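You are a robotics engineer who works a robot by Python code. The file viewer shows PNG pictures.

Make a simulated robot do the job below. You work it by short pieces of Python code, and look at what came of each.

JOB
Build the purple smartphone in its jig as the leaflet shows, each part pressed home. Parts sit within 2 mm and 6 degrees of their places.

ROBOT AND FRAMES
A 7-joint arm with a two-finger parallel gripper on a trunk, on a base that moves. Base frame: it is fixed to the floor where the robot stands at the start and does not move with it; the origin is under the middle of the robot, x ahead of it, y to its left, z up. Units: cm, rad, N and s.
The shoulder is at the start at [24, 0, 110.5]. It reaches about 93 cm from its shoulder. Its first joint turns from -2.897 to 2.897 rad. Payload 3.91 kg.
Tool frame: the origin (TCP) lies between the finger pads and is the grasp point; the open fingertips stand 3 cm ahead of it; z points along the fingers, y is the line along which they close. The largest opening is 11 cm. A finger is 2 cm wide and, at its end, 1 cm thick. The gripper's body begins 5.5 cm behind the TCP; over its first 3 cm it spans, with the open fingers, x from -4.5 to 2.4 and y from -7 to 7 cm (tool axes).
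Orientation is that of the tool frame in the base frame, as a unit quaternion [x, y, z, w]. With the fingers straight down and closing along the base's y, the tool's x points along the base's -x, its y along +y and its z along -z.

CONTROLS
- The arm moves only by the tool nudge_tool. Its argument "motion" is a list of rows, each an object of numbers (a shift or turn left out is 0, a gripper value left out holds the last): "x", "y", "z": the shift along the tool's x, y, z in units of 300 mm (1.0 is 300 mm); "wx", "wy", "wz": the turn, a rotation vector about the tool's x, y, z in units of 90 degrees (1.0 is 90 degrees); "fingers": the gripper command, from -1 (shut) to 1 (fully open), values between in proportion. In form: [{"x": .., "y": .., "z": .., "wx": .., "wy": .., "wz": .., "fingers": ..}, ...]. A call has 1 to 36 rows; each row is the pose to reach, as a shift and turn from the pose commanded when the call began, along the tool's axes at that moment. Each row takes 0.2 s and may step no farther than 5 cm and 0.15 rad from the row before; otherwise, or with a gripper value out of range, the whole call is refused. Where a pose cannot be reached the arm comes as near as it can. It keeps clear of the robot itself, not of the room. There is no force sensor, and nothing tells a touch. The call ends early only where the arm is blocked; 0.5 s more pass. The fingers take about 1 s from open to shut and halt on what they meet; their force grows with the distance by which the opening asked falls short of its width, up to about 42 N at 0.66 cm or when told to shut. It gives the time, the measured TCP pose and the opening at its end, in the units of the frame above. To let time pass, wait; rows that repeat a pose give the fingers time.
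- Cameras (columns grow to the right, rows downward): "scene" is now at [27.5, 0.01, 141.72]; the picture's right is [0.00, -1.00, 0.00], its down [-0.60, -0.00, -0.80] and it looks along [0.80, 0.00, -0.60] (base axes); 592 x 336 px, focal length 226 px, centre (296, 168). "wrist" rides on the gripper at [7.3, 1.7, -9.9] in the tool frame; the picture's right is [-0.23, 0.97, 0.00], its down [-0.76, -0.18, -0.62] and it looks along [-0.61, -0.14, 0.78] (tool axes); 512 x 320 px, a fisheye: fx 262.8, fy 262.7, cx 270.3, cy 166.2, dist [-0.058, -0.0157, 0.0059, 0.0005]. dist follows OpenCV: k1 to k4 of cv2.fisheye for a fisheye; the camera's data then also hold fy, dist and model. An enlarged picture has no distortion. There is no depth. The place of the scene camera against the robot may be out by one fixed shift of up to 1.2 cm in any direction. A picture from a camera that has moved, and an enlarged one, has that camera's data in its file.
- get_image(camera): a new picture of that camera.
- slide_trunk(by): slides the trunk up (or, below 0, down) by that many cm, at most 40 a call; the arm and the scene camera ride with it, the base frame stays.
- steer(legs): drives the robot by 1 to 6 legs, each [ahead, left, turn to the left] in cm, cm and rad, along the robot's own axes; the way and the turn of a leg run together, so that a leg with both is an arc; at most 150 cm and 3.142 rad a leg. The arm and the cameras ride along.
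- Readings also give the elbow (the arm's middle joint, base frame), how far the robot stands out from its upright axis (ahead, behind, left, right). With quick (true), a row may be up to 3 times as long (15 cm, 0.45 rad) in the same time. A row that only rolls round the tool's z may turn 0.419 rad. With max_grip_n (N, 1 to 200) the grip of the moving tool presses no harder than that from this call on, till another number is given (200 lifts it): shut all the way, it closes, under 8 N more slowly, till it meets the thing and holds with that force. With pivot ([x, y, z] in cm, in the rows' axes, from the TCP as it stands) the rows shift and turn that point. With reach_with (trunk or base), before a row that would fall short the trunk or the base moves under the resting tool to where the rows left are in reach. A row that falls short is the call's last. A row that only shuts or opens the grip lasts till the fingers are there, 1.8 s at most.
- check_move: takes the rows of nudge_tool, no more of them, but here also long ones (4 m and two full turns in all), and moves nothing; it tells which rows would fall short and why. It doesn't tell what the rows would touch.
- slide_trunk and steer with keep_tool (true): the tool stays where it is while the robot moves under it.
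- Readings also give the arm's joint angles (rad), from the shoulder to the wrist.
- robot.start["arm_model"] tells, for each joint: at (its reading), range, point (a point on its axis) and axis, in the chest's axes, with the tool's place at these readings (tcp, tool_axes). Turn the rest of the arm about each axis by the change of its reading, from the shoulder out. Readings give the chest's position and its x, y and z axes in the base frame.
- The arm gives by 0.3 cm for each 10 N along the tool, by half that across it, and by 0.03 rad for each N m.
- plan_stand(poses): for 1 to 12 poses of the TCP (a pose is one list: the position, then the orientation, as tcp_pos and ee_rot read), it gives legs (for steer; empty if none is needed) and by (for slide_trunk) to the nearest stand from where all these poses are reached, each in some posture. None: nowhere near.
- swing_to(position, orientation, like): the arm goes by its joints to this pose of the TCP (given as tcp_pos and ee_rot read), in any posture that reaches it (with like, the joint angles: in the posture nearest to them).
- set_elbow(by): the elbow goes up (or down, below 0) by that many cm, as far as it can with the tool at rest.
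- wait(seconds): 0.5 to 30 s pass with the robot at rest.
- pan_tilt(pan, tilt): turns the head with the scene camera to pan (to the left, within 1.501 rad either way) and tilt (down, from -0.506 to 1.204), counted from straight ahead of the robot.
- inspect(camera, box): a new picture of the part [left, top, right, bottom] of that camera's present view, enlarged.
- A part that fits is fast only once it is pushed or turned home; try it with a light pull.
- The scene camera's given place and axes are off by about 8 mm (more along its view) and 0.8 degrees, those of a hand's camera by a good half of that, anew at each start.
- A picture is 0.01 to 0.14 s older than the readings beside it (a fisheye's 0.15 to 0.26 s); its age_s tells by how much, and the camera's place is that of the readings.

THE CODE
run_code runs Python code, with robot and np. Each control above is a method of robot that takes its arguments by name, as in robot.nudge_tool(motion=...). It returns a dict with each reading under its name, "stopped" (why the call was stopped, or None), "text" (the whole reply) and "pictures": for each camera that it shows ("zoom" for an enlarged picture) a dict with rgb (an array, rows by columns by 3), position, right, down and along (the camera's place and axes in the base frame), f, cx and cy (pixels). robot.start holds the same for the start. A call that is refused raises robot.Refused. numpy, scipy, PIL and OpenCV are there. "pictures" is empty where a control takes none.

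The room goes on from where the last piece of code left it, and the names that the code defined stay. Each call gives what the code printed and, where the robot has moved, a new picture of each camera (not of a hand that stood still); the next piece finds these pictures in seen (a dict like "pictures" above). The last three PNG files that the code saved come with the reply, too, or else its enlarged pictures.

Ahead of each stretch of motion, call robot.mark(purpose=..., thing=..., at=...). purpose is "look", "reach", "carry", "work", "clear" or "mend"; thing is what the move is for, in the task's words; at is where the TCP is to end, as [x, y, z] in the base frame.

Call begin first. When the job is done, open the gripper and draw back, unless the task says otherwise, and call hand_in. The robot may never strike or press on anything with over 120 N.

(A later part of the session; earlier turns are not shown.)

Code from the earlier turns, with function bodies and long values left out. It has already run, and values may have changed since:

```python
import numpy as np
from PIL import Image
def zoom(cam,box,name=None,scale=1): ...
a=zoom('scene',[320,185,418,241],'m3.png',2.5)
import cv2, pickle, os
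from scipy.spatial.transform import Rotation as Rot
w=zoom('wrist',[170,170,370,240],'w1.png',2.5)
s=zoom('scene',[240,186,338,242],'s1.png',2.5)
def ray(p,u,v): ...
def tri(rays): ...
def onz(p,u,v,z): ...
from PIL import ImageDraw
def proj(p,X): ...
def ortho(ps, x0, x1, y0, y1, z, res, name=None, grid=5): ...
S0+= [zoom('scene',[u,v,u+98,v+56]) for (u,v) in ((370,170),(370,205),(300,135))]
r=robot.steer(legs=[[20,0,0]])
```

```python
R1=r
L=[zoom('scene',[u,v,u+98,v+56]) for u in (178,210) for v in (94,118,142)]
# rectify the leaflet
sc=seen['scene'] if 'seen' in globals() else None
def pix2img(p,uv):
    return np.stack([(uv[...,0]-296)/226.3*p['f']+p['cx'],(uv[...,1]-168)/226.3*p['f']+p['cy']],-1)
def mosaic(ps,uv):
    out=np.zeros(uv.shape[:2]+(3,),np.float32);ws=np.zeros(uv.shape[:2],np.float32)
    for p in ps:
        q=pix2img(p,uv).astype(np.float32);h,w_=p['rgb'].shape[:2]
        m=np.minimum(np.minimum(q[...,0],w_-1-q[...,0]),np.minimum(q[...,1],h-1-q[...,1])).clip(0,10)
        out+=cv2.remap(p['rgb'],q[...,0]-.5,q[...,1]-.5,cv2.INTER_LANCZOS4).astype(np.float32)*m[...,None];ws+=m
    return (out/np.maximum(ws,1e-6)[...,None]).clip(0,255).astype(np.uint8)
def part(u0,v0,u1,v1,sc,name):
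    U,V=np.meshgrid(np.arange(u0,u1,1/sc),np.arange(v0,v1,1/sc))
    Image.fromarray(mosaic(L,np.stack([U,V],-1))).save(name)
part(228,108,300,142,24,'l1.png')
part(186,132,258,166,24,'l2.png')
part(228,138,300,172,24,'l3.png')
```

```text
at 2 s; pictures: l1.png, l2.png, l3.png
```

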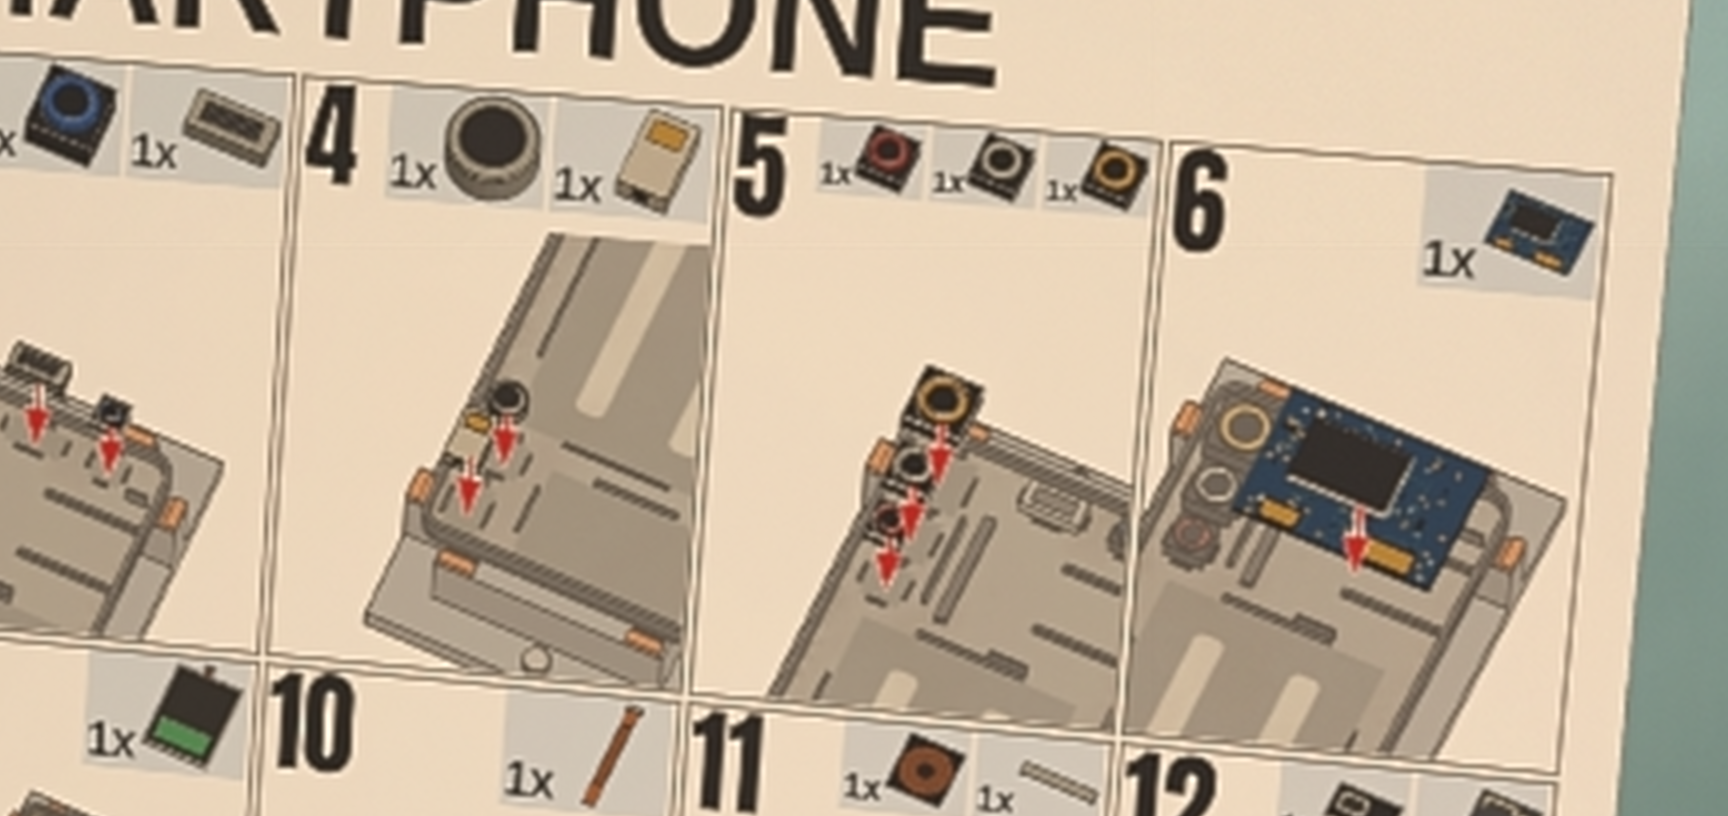

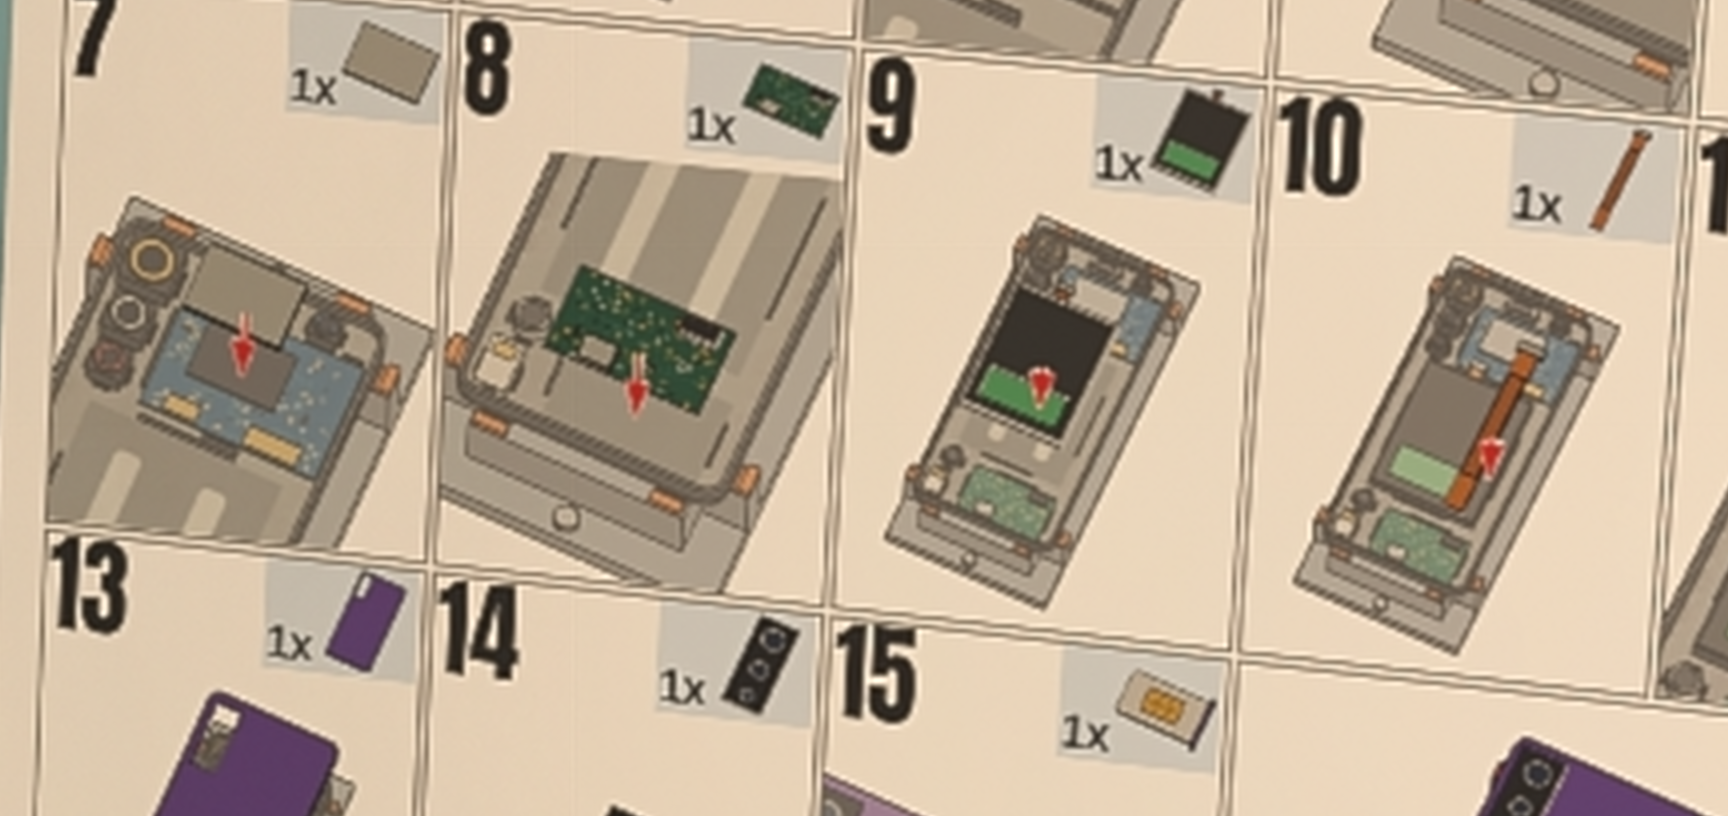

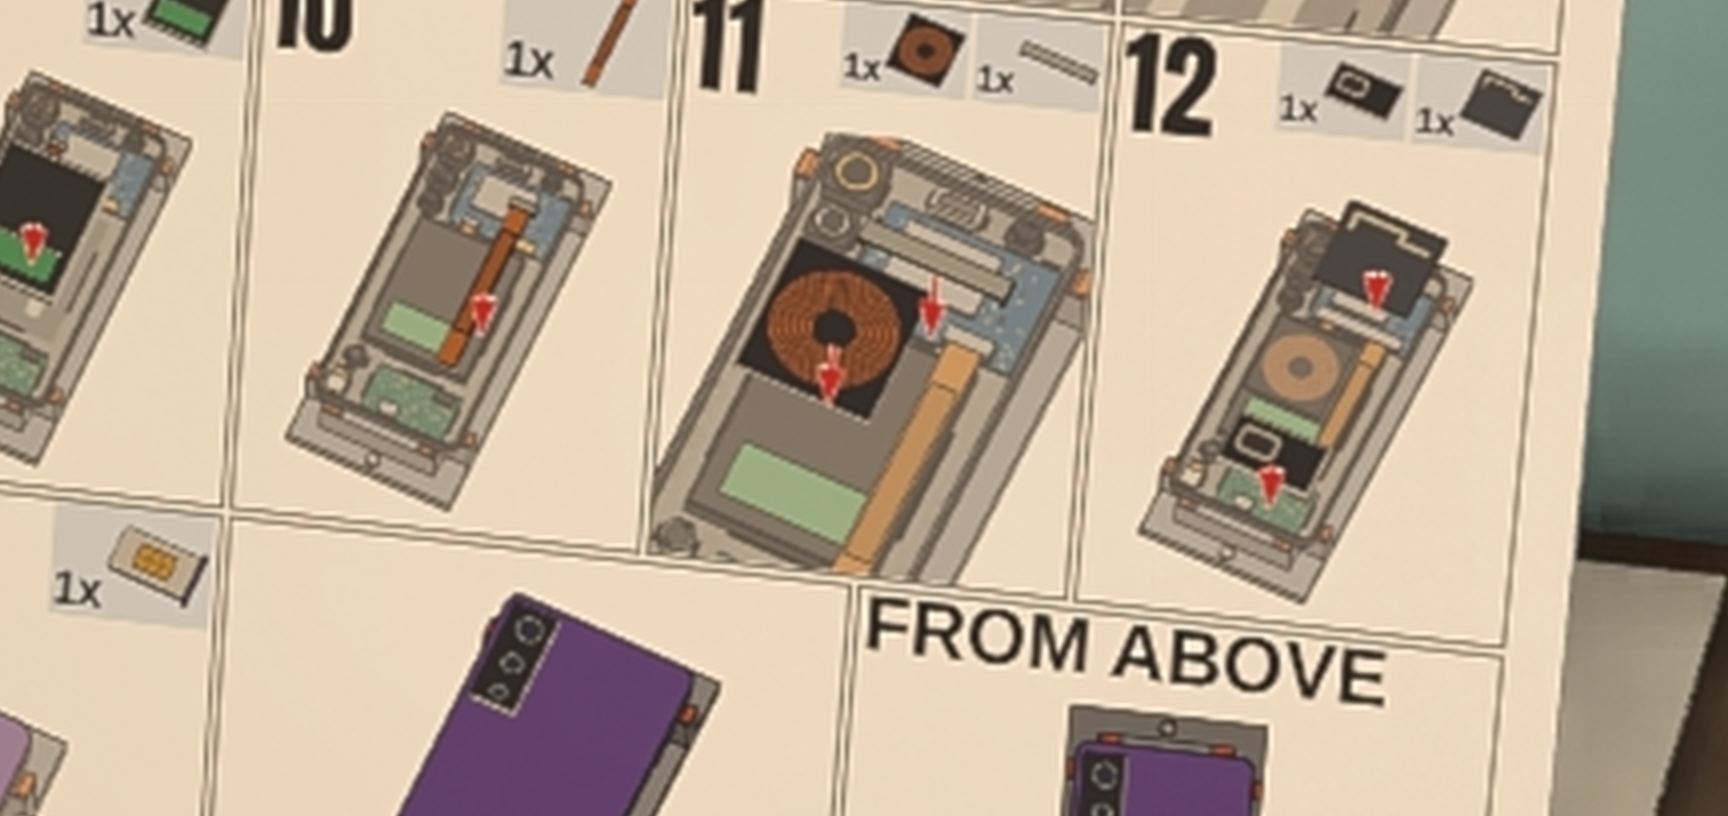

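```python
S1=[zoom('scene',[u,v,u+98,v+56]) for (u,v) in ((190,188),(260,188),(330,195),(175,232),(250,235),(320,238),(365,238),(290,270),(360,275),(365,205))]
def savep(p,name,sc=2.5):
    im=Image.fromarray(p['rgb']);im.resize((int(im.width*sc),int(im.height*sc)),Image.LANCZOS).save(name)
o=ortho(S1,66,108,-40,30,84.2,0.04,'map.png')
savep(S1[6],'a.png');savep(S1[0],'b.png')
```

```text
at 2 s; pictures: map.png, a.png, b.png
```

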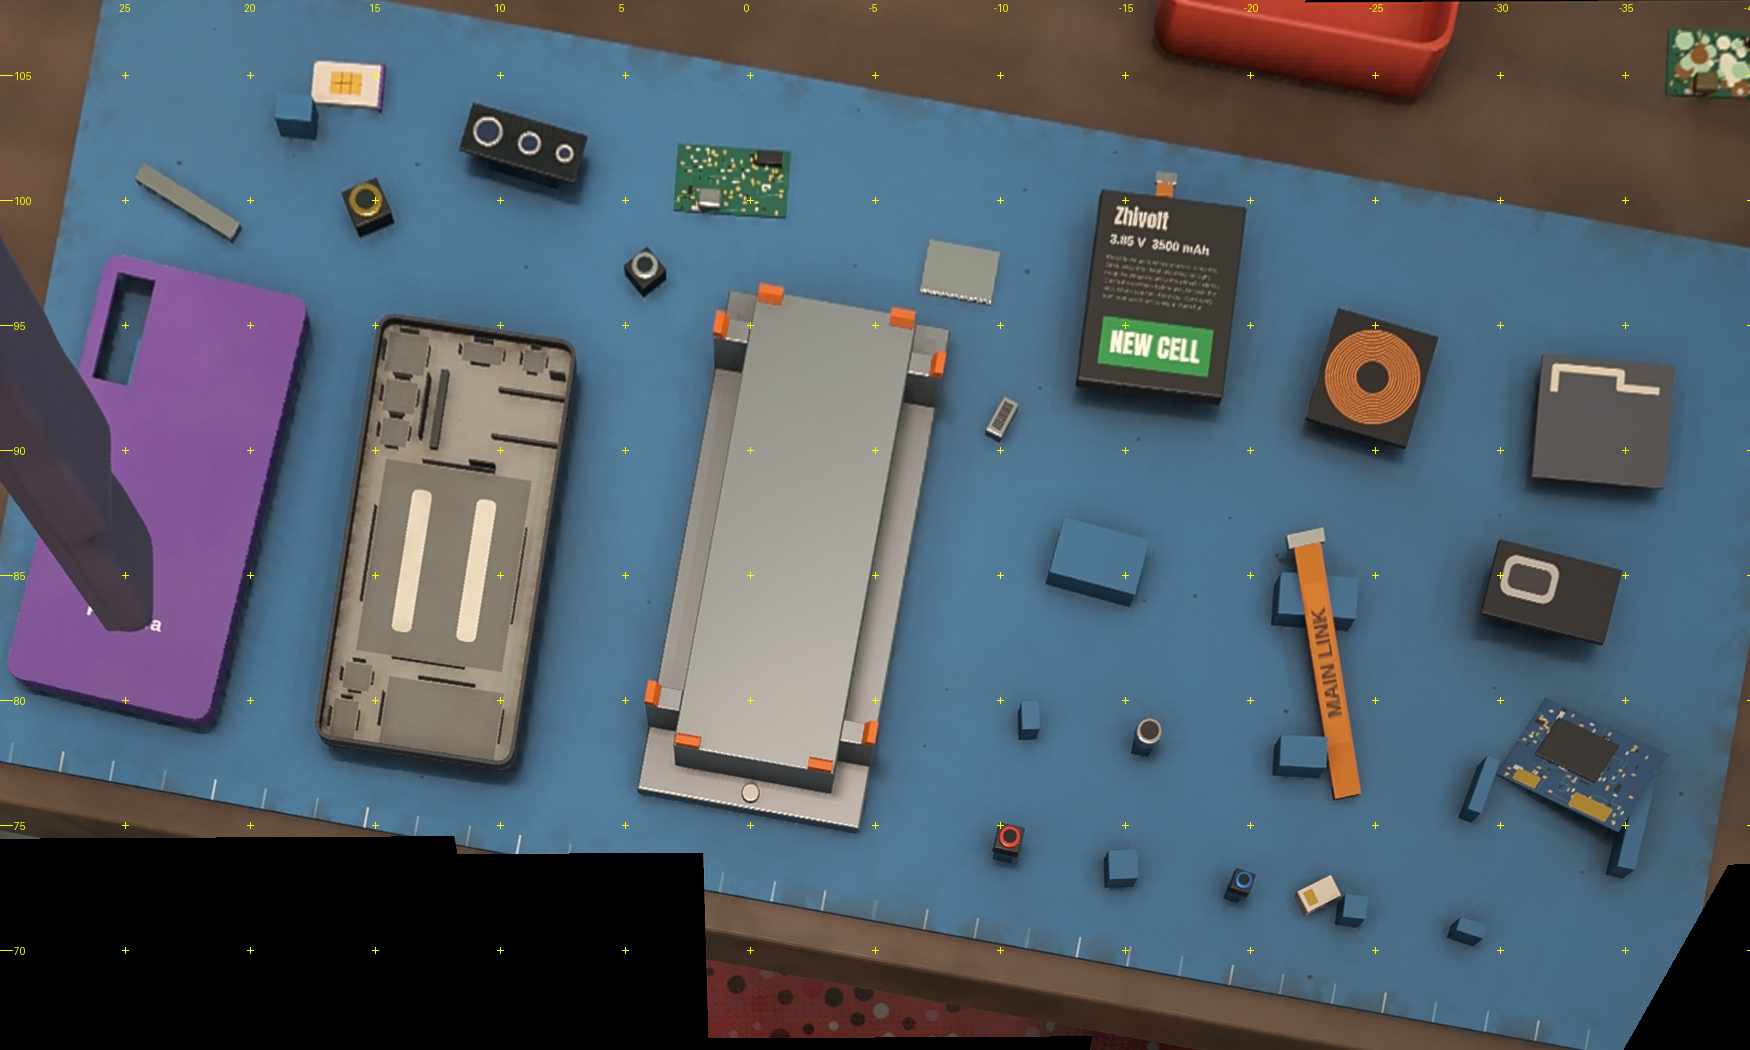

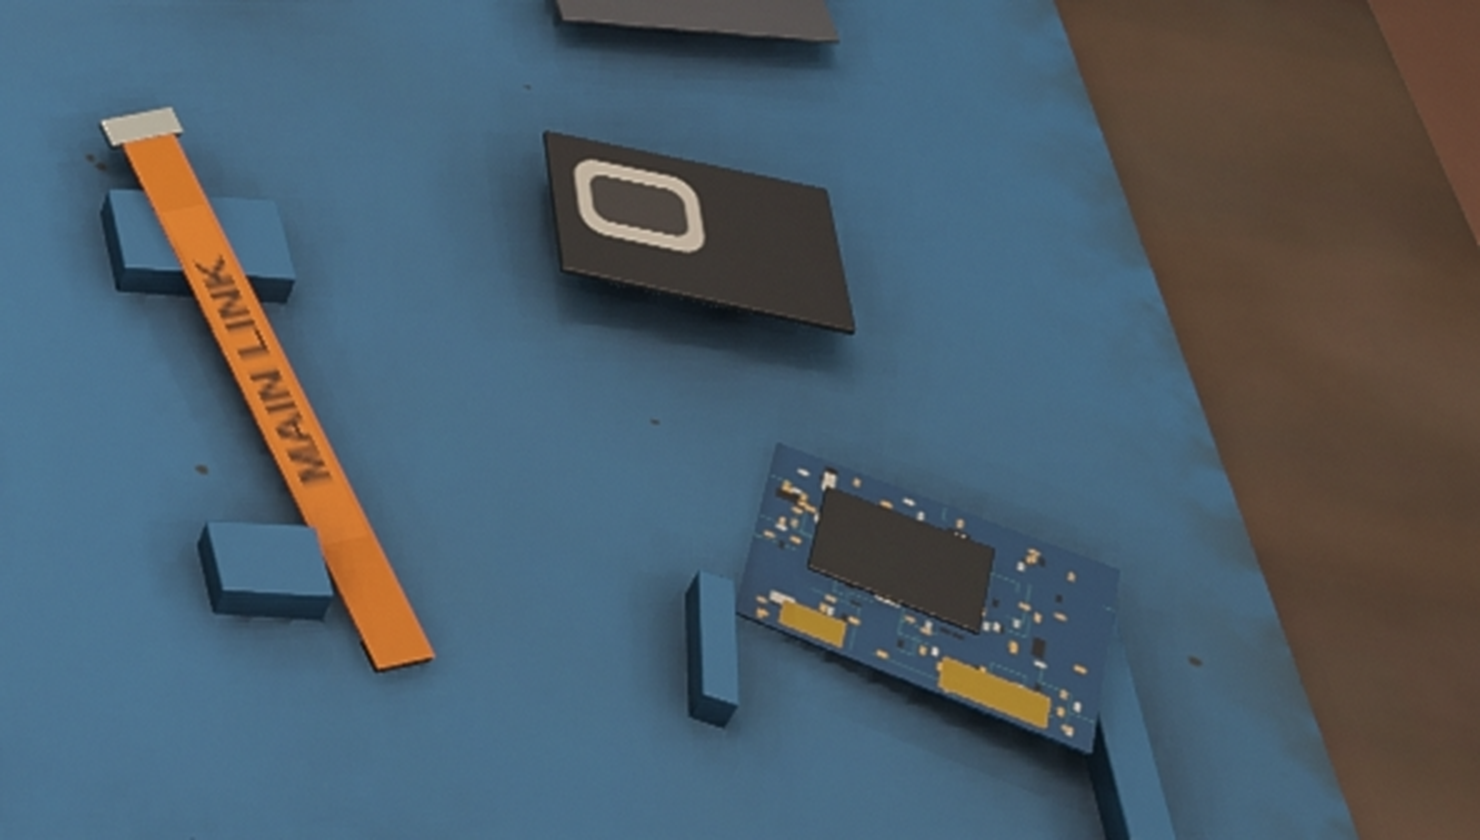

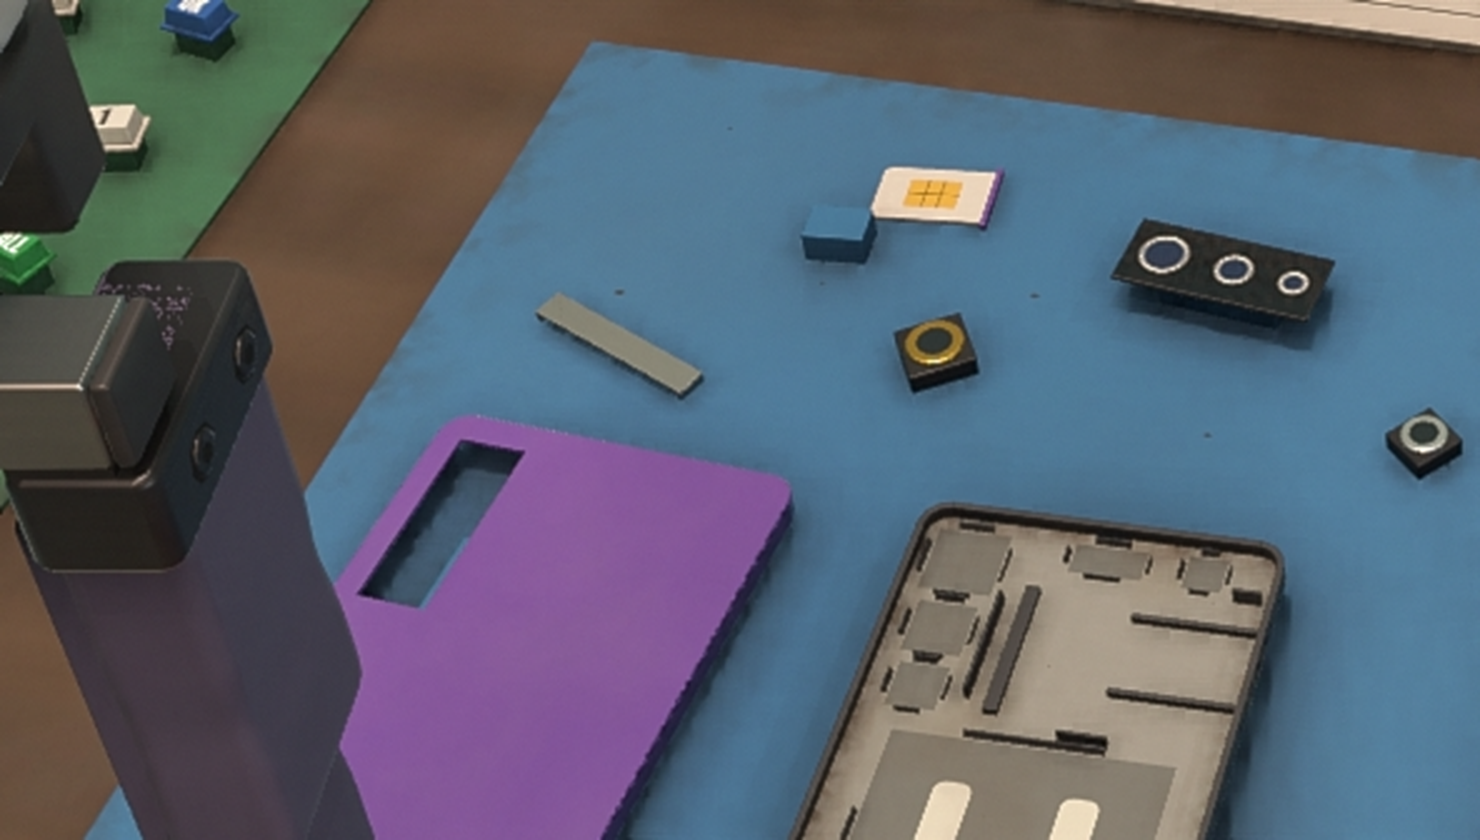

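```python
def camR(p): return np.stack([p['right'],p['down'],p['along']],1)
for rr in (robot.start,R1,robot.get_image(camera='wrist'),robot.get_image(camera='wrist')):
    p=rr['pictures']['wrist']
    if 'tcp_pos' in rr:
        Rt=Rot.from_quat(rr['ee_rot']).as_matrix()
        print(np.round(Rt.T@(p['position']-rr['tcp_pos']),3), rr['tcp_pos'], rr['ee_rot'],rr['width'])
    print(repr(p['position']),np.round(camR(p),4).tolist(), list(rr.keys()))
print(rr['text'])
a=zoom('wrist',[130,120,215,205],'a.png',2);print({k:v for k,v in a.items() if k!='rgb'})
b=zoom('wrist',[345,85,430,170],'b.png',2);print({k:v for k,v in b.items() if k!='rgb'})
c=zoom('wrist',[205,100,300,195],'c.png',2)
```

```text
[ 7.24  1.62 -9.86] [47.42, 19.54, 113.88] [0.0, 1.0, 0.0, 0.0] 10.99
array([ 40.18,  21.16, 123.74]) [[0.2286, 0.7612, 0.607], [0.9735, -0.1796, -0.1414], [0.0014, 0.6232, -0.7821]] ['stopped', 'text', 't', 'tcp_pos', 'ee_rot', 'width', 'joint angles', 'elbow', 'trunk travel left (down, up)', 'robot x, y, heading', 'stands out', 'chest position', 'chest axes', 'head pan, tilt', 'pictures', 'arm_model']
Traceback (most recent call last):
  File "code10", line 4, in <module>
    p=rr['pictures']['wrist']
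      ~~~~~~~~~~~~~~^^^^^^^^^
KeyError: 'wrist'
at 2 s; pictures: none, as the robot has not moved
```

```python
for i in range(2):
    rr=robot.get_image(camera='wrist')
    p=rr['pictures']['wrist']
    print(repr(p['position']),np.round(camR(p),4).tolist(), list(rr.keys()))
    print(rr['text'])
Rt=Rot.from_quat(R1['ee_rot']).as_matrix()
print(Rt.T@(p['position']-R1['tcp_pos']))
a=zoom('wrist',[130,120,215,205],'a.png',2);print({k:v for k,v in a.items() if k!='rgb'})
b=zoom('wrist',[345,85,430,170],'b.png',2);print({k:v for k,v in b.items() if k!='rgb'})
c=zoom('wrist',[205,100,300,195],'c.png',2)
```

```text
array([ 60.11,  21.58, 123.75]) [[0.2225, 0.762, 0.6081], [0.9749, -0.1737, -0.139], [-0.0003, 0.6238, -0.7816]] ['stopped', 'text', 'taken', 'pictures']
taken
array([ 60.11,  21.58, 123.75]) [[0.2225, 0.762, 0.6081], [0.9749, -0.1737, -0.139], [-0.0003, 0.6238, -0.7816]] ['stopped', 'text', 'taken', 'pictures']
taken
[ 7.303  1.809 -9.94 ]
{'position': array([ 60.11,  21.58, 123.75]), 'right': array([ 0.223,  0.975, -0.   ]), 'down': array([ 0.762, -0.174,  0.624]), 'along': array([ 0.608, -0.139, -0.782]), 'f': 1280.1, 'cx': 785.7, 'cy': 277.1, 'age_s': 0.19}
{'position': array([ 60.11,  21.58, 123.75]), 'right': array([ 0.223,  0.975, -0.   ]), 'down': array([ 0.762, -0.174,  0.624]), 'along': array([ 0.608, -0.139, -0.782]), 'f': 1105.3, 'cx': -324.9, 'cy': 459.1, 'age_s': 0.19}
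at 2 s; pictures: a.png, b.png, c.png
```

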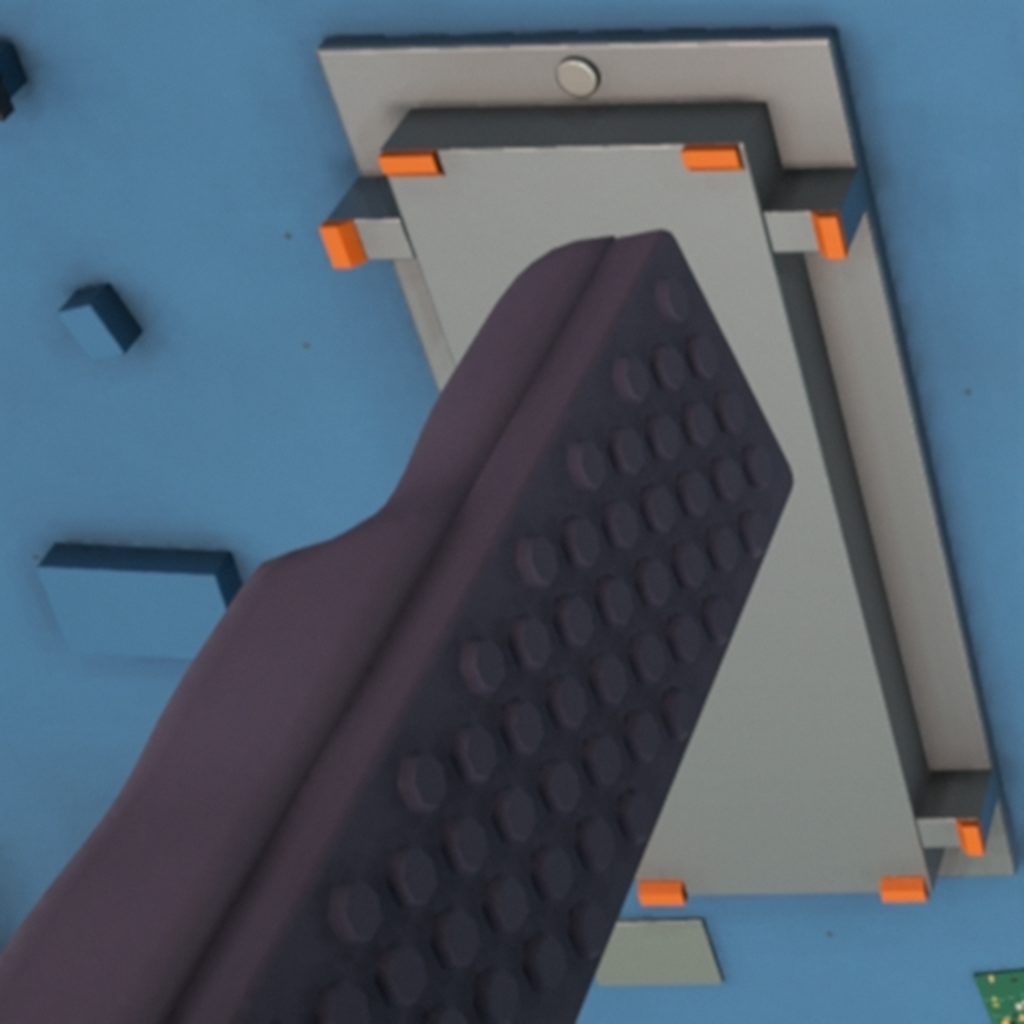

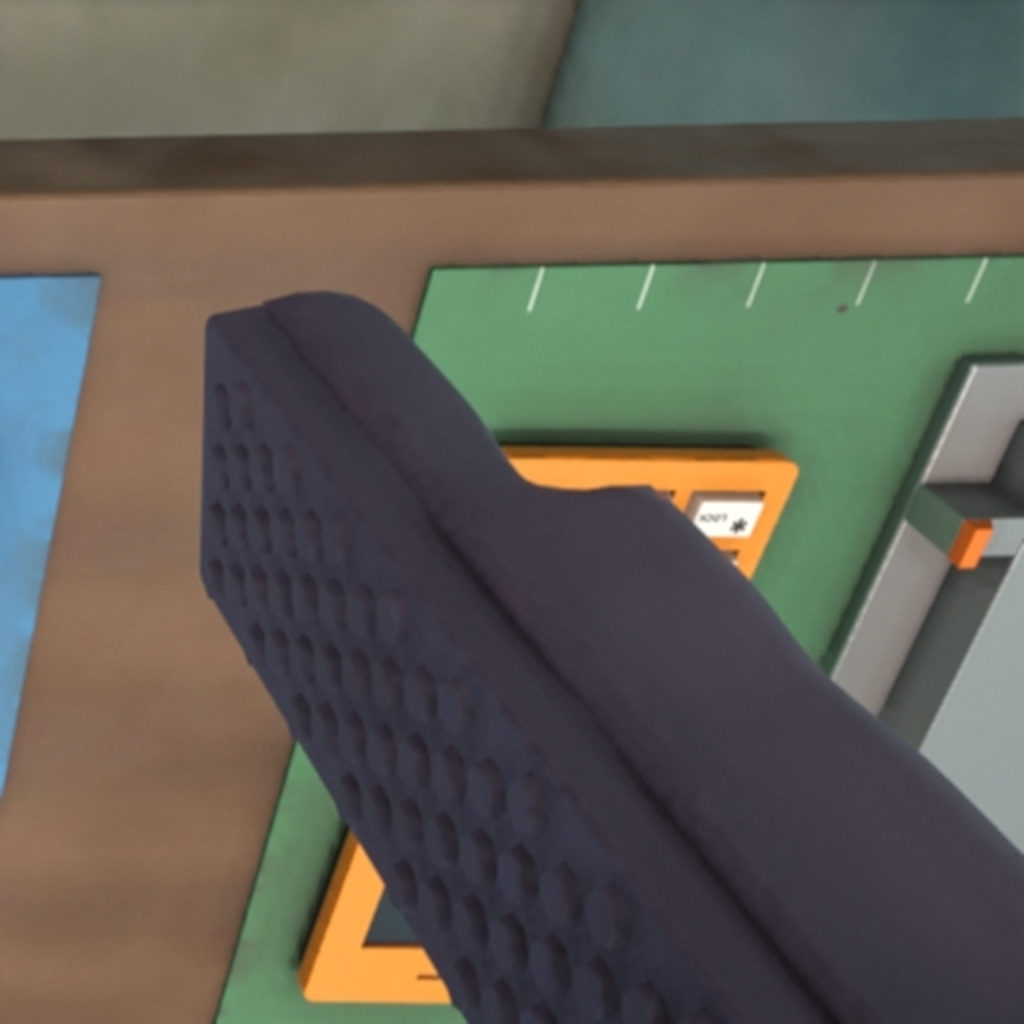

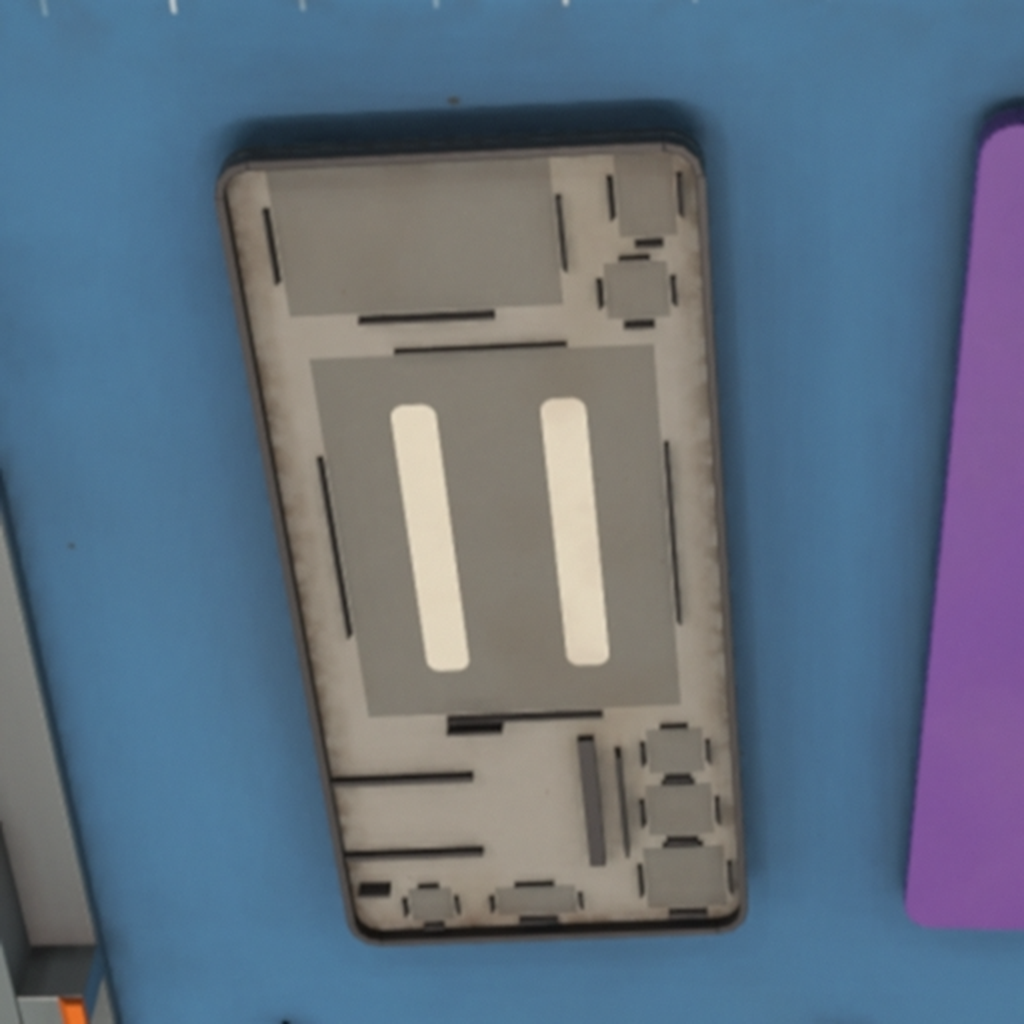

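```python
p0=robot.start['pictures']['wrist']
Rt0=Rot.from_quat(robot.start['ee_rot']).as_matrix()
print(Rt0.T@camR(p0)); print(Rt.T@camR(p))
RC_nom=Rot.from_matrix((Rt0.T@camR(p0)+Rt.T@camR(p))/2).as_matrix(); tC_nom=np.array([7.28,1.70,-9.90])
def toolcam(p,RC=None,tC=None):
    q=dict(p);RC=RC_nom if RC is None else RC;tC=tC_nom if tC is None else tC
    q.update(position=tC,right=RC[:,0],down=RC[:,1],along=RC[:,2]);return q
FA,FB=a,b
for pic,pts,y in ((a,[(667,229),(795,481)],-5.5),(b,[(208,318),(201,577)],5.5)):
    q=toolcam(pic)
    for u,v in pts:
        o_,d=ray(q,u/2,v/2);print(o_+d*(y-o_[1])/d[1], o_+d*(3-o_[2])/d[2])
a2=zoom('wrist',[160,130,200,170],'a.png',2);b2=zoom('wrist',[355,92,395,132],'b.png',2)
c=zoom('wrist',[90,120,230,260],'c.png',2)
```

```text
[[-0.229 -0.761 -0.607]
 [ 0.974 -0.18  -0.141]
 [-0.001 -0.623  0.782]]
[[-0.226 -0.761 -0.608]
 [ 0.974 -0.177 -0.141]
 [ 0.    -0.624  0.782]]
[ 0.587 -5.5    3.499] [ 0.836 -5.232  3.   ]
[-1.336 -5.5    3.442] [-1.05  -5.262  3.   ]
[0.758 5.5   2.786] [0.648 5.564 3.   ]
[-1.13   5.5    2.888] [-1.204  5.533  3.   ]
at 2 s; pictures: a.png, b.png, c.png
```

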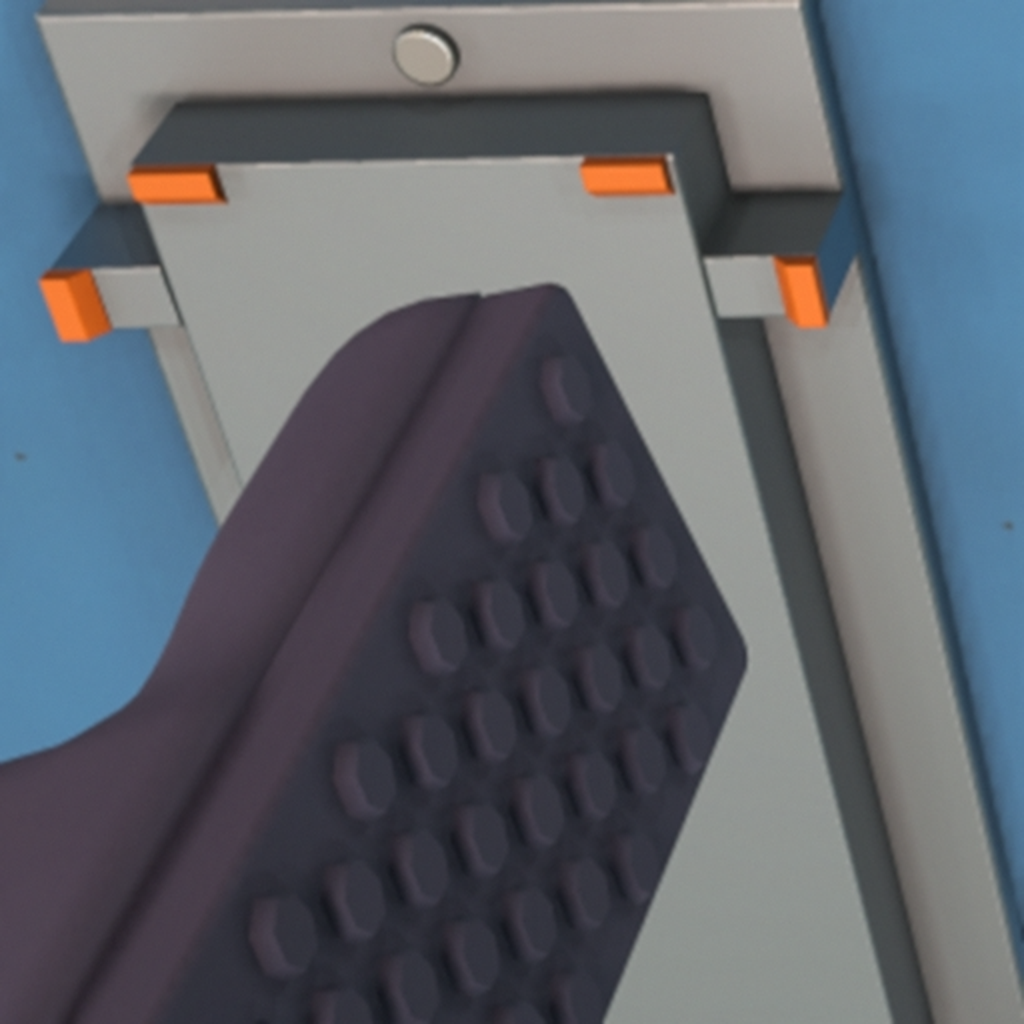

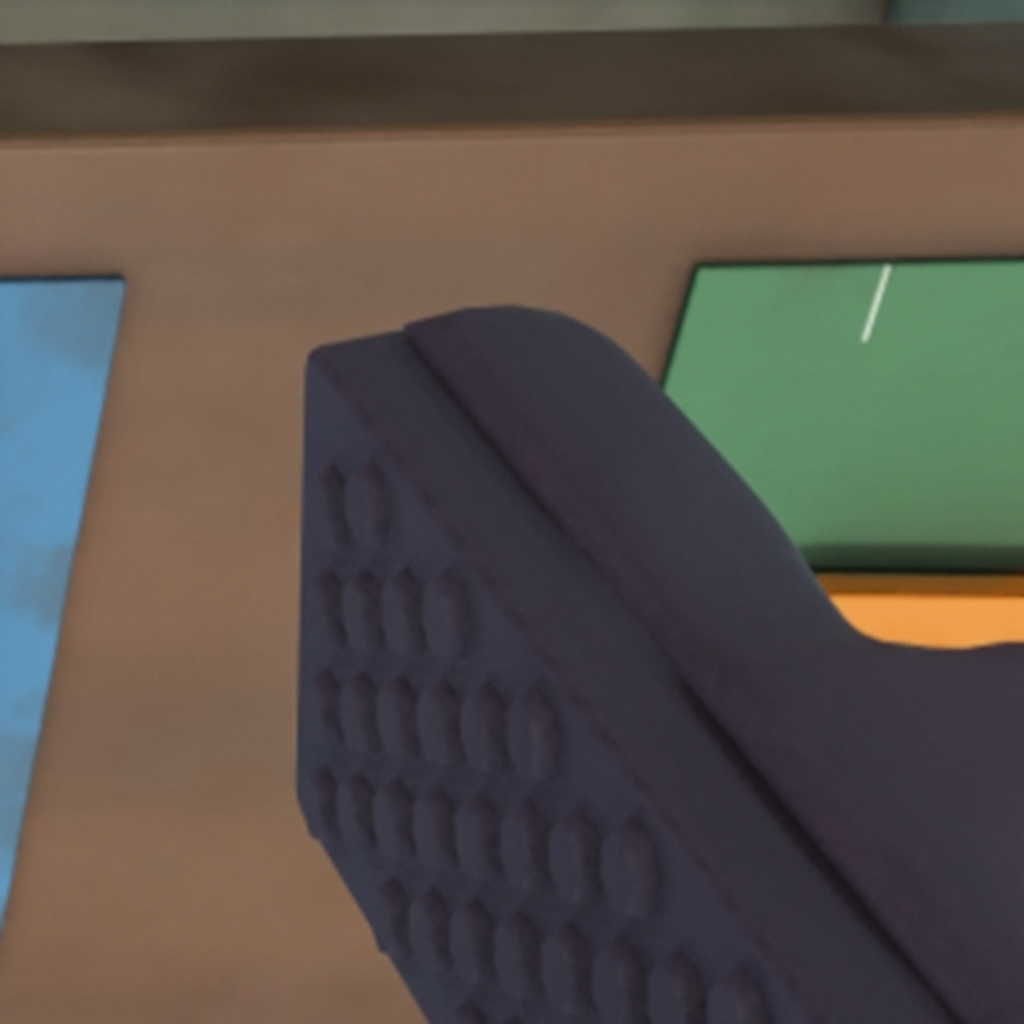

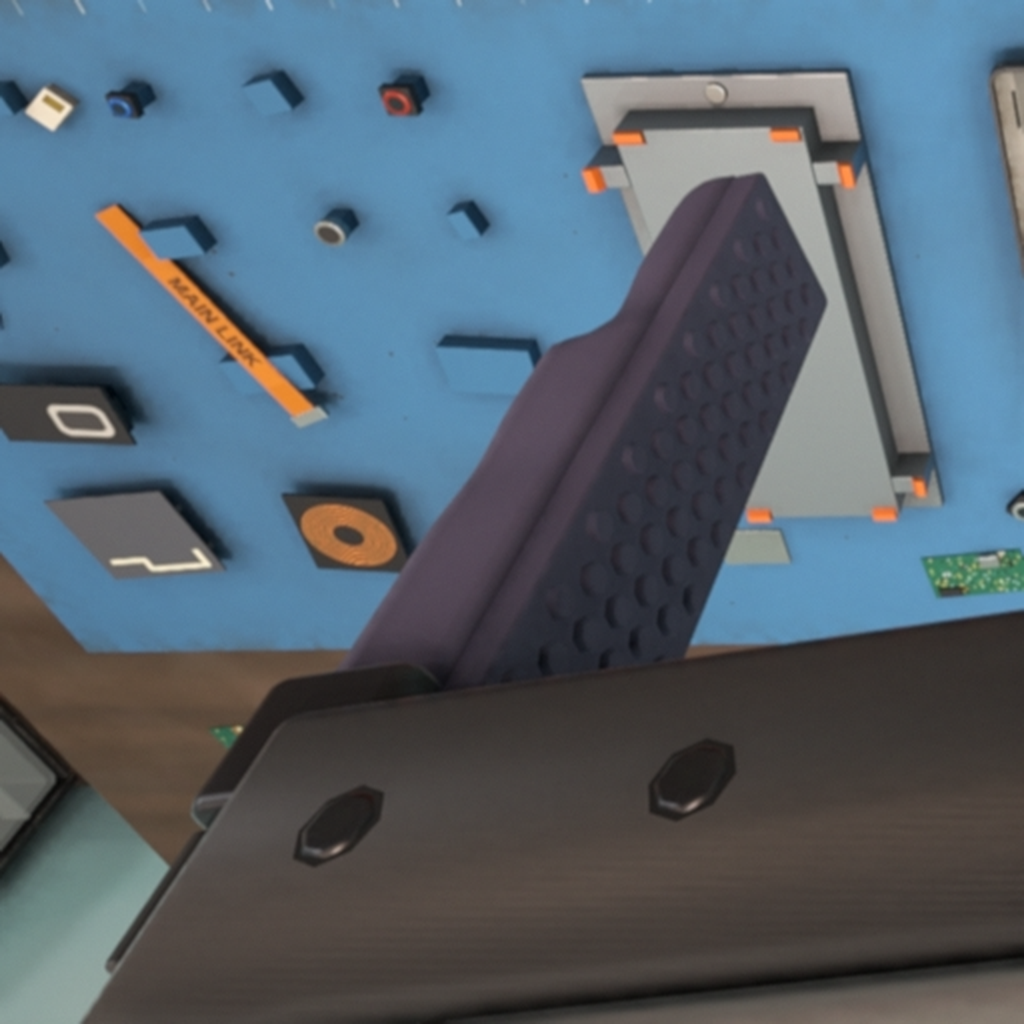

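```python
from scipy.optimize import least_squares
from scipy.spatial.transform import Slerp
from scipy.interpolate import PchipInterpolator
AM=robot.start['arm_model']
def FK(q,upto=7):
    R=np.eye(3);t=np.zeros(3)
    for i in range(upto):
        Ri=Rot.from_rotvec(np.array(AM['axis'][i])/np.linalg.norm(AM['axis'][i])*(q[i]-AM['at'][i])).as_matrix();pi=np.array(AM['point'][i])
        t=t+R@(pi-Ri@pi);R=R@Ri
    if upto<7: return R,t
    return R@np.array(AM['tool_axes']).T,R@np.array(AM['tcp'])+t
D0=np.diag([-1.,1,-1])
def Rz(deg): return Rot.from_euler('z',deg,degrees=True).as_matrix()
def RY(yaw,pitch=0,roll=0):
    # yaw about base z; then pitch about tool y, roll about tool x (degrees)
    return Rz(yaw)@D0@Rot.from_euler('y',pitch,degrees=True).as_matrix()@Rot.from_euler('x',roll,degrees=True).as_matrix()
def ypr(R):
    e=Rot.from_matrix(R@D0).as_euler('ZYX',degrees=True);return np.array([e[0],e[1],-e[2]])
TIP=np.array([0,0,3.0])
ST=dict(R=RY(0.27),p=np.array([67.40,19.85,113.85]),w=11.0,read=R1)   # commanded pose as I track it
LOG=[];SHOTS=[]
def fcmd(w): return float(np.clip(2*w/11.0-1,-1,1))
def rows_of(poses):
    out=[]
    for p_,R_,w_ in poses:
        d=ST['R'].T@(np.asarray(p_)-ST['p'])/30.;rv=Rot.from_matrix(ST['R'].T@R_).as_rotvec()/(np.pi/2)
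        row=dict(x=d[0],y=d[1],z=d[2],wx=rv[0],wy=rv[1],wz=rv[2]);row={k:float(v) for k,v in row.items()}
        if w_ is not None: row['fingers']=fcmd(w_)
        out.append(row)
    return out
def run(poses,quiet=False,**kw):
    for i in range(0,len(poses),36):
        ch=poses[i:i+36]
        r=robot.nudge_tool(motion=rows_of(ch),**kw)
        ST.update(p=np.array(ch[-1][0],float),R=ch[-1][1],read=r)
        ws=[c[2] for c in ch if c[2] is not None]
        if ws: ST['w']=ws[-1]
        LOG.append(dict(p=ST['p'].copy(),R=ST['R'].copy(),r={k:v for k,v in r.items() if k!='pictures'}))
        Rm=Rot.from_quat(r['ee_rot']).as_matrix()
        if not quiet or r['stopped']: print('t',r['t'],'cmd',ST['p'],ypr(ST['R']),'| read-cmd',np.array(r['tcp_pos'])-ST['p'],ypr(Rm)-ypr(ST['R']),'w',r['width'],'q',r['joint angles'],'stopped',r['stopped'])
        if r['stopped']:
            print(r['text']);raise RuntimeError('stopped')
    return r
def path(wps,v=3.5,wv=0.12,nmin=2,ease=True,blend=1.5):
    # wps: list of (tip position, R, width or None); smooth path of the fingertip point, from the commanded pose
    P=[ST['p']+ST['R']@TIP]+[np.array(w_[0],float) for w_ in wps];Rs=[ST['R']]+[w_[1] for w_ in wps]
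    W=[ST['w']]
    for w_ in wps: W.append(W[-1] if w_[2] is None else w_[2])
    seg=[]
    for i in range(len(wps)):
        ang=np.linalg.norm(Rot.from_matrix(Rs[i].T@Rs[i+1]).as_rotvec());vv=wps[i][3] if len(wps[i])>3 else v
        seg.append(max(np.linalg.norm(P[i+1]-P[i])/vv,ang/wv,abs(W[i+1]-W[i])/2.5,0.3))
    T=np.r_[0,np.cumsum(seg)];f=PchipInterpolator(T,np.array(P),axis=0);sl=Slerp(T,Rot.from_matrix(Rs))
    n=max(nmin,int(np.ceil(T[-1]+(1.0 if ease else 0))))
    while True:
        s_=np.arange(1,n+1)/n
        if ease:
            e=min(1.5/n,0.5);a_=1/(1-e)
            s_=np.where(s_<e,a_*s_**2/(2*e),np.where(s_>1-e,1-a_*(1-s_)**2/(2*e),a_*(s_-e/2)))
        tt=np.clip(s_*T[-1],0,T[-1]);Rr=sl(tt).as_matrix();pp=f(tt)-Rr@TIP;ww=np.interp(tt,T,W)
        dp=np.linalg.norm(np.diff(np.vstack([ST['p'],pp]),axis=0),axis=1).max()
        RR=[ST['R']]+list(Rr);da=max(np.linalg.norm(Rot.from_matrix(RR[i].T@RR[i+1]).as_rotvec()) for i in range(n))
        if dp<4.9 and da<0.147: break
        n+=1
    same=all(abs(x-W[0])<1e-9 for x in W)
    return [(pp[i],Rr[i],None if same else float(ww[i])) for i in range(n)]
def go(wps,quiet=False,kw={},**k): return run(path(wps,**k),quiet=quiet,**kw)
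def check(poses):
    r=robot.check_move(motion=rows_of(poses[:36]));print(r['text'])
def tip_cmd(): return ST['p']+ST['R']@TIP
# hand-eye: true camera in the tool frame
HE=dict(R=RC_nom.copy(),t=tC_nom.copy())
class Shot:
    def __init__(s):
        s.fish=robot.get_image(camera='wrist')['pictures']['wrist'];s.tiles=[]
        s.Rg=Rot.from_matrix(camR(s.fish)).as_matrix();s.tg=np.array(s.fish['position'],float)
        s.Rtool=s.Rg@RC_nom.T;s.ptool=s.tg-s.Rtool@tC_nom      # tool pose as the picture's data give it
        s.Rc,s.pc=ST['R'].copy(),ST['p'].copy();s.read={k:v for k,v in ST['read'].items() if k!='pictures'};s.fix=None
        s.id=len(SHOTS);SHOTS.append(s)
    def tool(s): return s.fix if s.fix is not None else (s.Rtool,s.ptool)
    def cam(s):
        R,p_=s.tool();return R@HE['R'],p_+R@HE['t']
    def norm(s,X):
        R,t=s.cam();c=(np.asarray(X,float)-t)@R;return c[...,:2]/np.maximum(c[...,2:],1e-3)
    def n2f(s,n):
        r_=np.linalg.norm(n,axis=-1);th=np.arctan(r_);k=s.fish['dist'];td=th*(1+k[0]*th**2+k[1]*th**4+k[2]*th**6+k[3]*th**8)/np.maximum(r_,1e-9)
        return np.stack([s.fish['cx']+s.fish['f']*n[...,0]*td,s.fish['cy']+s.fish['fy']*n[...,1]*td],-1)
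    def tile(s,u,v,size=85):
        u=float(np.clip(u,size/2,512-size/2));v=float(np.clip(v,size/2,320-size/2))
        p_=zoom('wrist',[u-size/2,v-size/2,u+size/2,v+size/2]);s.tiles.append(p_);return p_
    def cover(s,u0,v0,u1,v1,size=85):
        nu=max(1,int(np.ceil((u1-u0-size)/(size*0.85)))+1);nv=max(1,int(np.ceil((v1-v0-size)/(size*0.85)))+1)
        for u in (np.linspace(u0+size/2,u1-size/2,nu) if nu>1 else [(u0+u1)/2]):
            for v in (np.linspace(v0+size/2,v1-size/2,nv) if nv>1 else [(v0+v1)/2]): s.tile(u,v,size)
    def coverX(s,X,rad=0,size=85):
        X=np.atleast_2d(X);P=np.concatenate([X+np.array([a_,b_,0])*rad for a_ in(-1,0,1) for b_ in(-1,0,1)])
        uv=s.n2f(s.norm(P));lo=np.maximum(uv.min(0),0);hi=np.minimum(uv.max(0),[512,235]);s.cover(lo[0],lo[1],hi[0],hi[1],size)
    def samplen(s,n):
        out=np.zeros(n.shape[:-1]+(3,),np.float32);ws=np.zeros(n.shape[:-1],np.float32)
        for p_ in s.tiles:
            u=(p_['cx']+p_['f']*n[...,0]).astype(np.float32);v=(p_['cy']+p_['f']*n[...,1]).astype(np.float32);h,w_=p_['rgb'].shape[:2]
            m=(np.minimum(np.minimum(u-1,w_-1-u),np.minimum(v-1,h-1-v)).clip(0,40)*(p_['f']/1500)**6).astype(np.float32)
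            if not m.any(): continue
            out+=cv2.remap(p_['rgb'],u-.5,v-.5,cv2.INTER_CUBIC).astype(np.float32)*m[...,None];ws+=m
        return (out/np.maximum(ws,1e-12)[...,None]).clip(0,255).astype(np.uint8)
    def sample(s,X): return s.samplen(s.norm(X))
    def rayn(s,n):
        R,t=s.cam();d=R@np.r_[n,1.];return t,d/np.linalg.norm(d)
    def ray(s,X): 
        R,t=s.cam();d=np.asarray(X)-t;return t,d/np.linalg.norm(d)
sA=Shot();sA.cover(40,70,400,235)
print(len(sA.tiles), sA.ptool, ypr(sA.Rtool))
pl=path([([80,8,98],RY(-9),None)])
check(pl)
```

```text
15 [ 67.4    19.908 113.853] [ 0.294 -0.01   0.052]
every row is in reach
at 2 s; pictures: scene, wrist, 064_zoom.png, 065_zoom.png, 066_zoom.png
```

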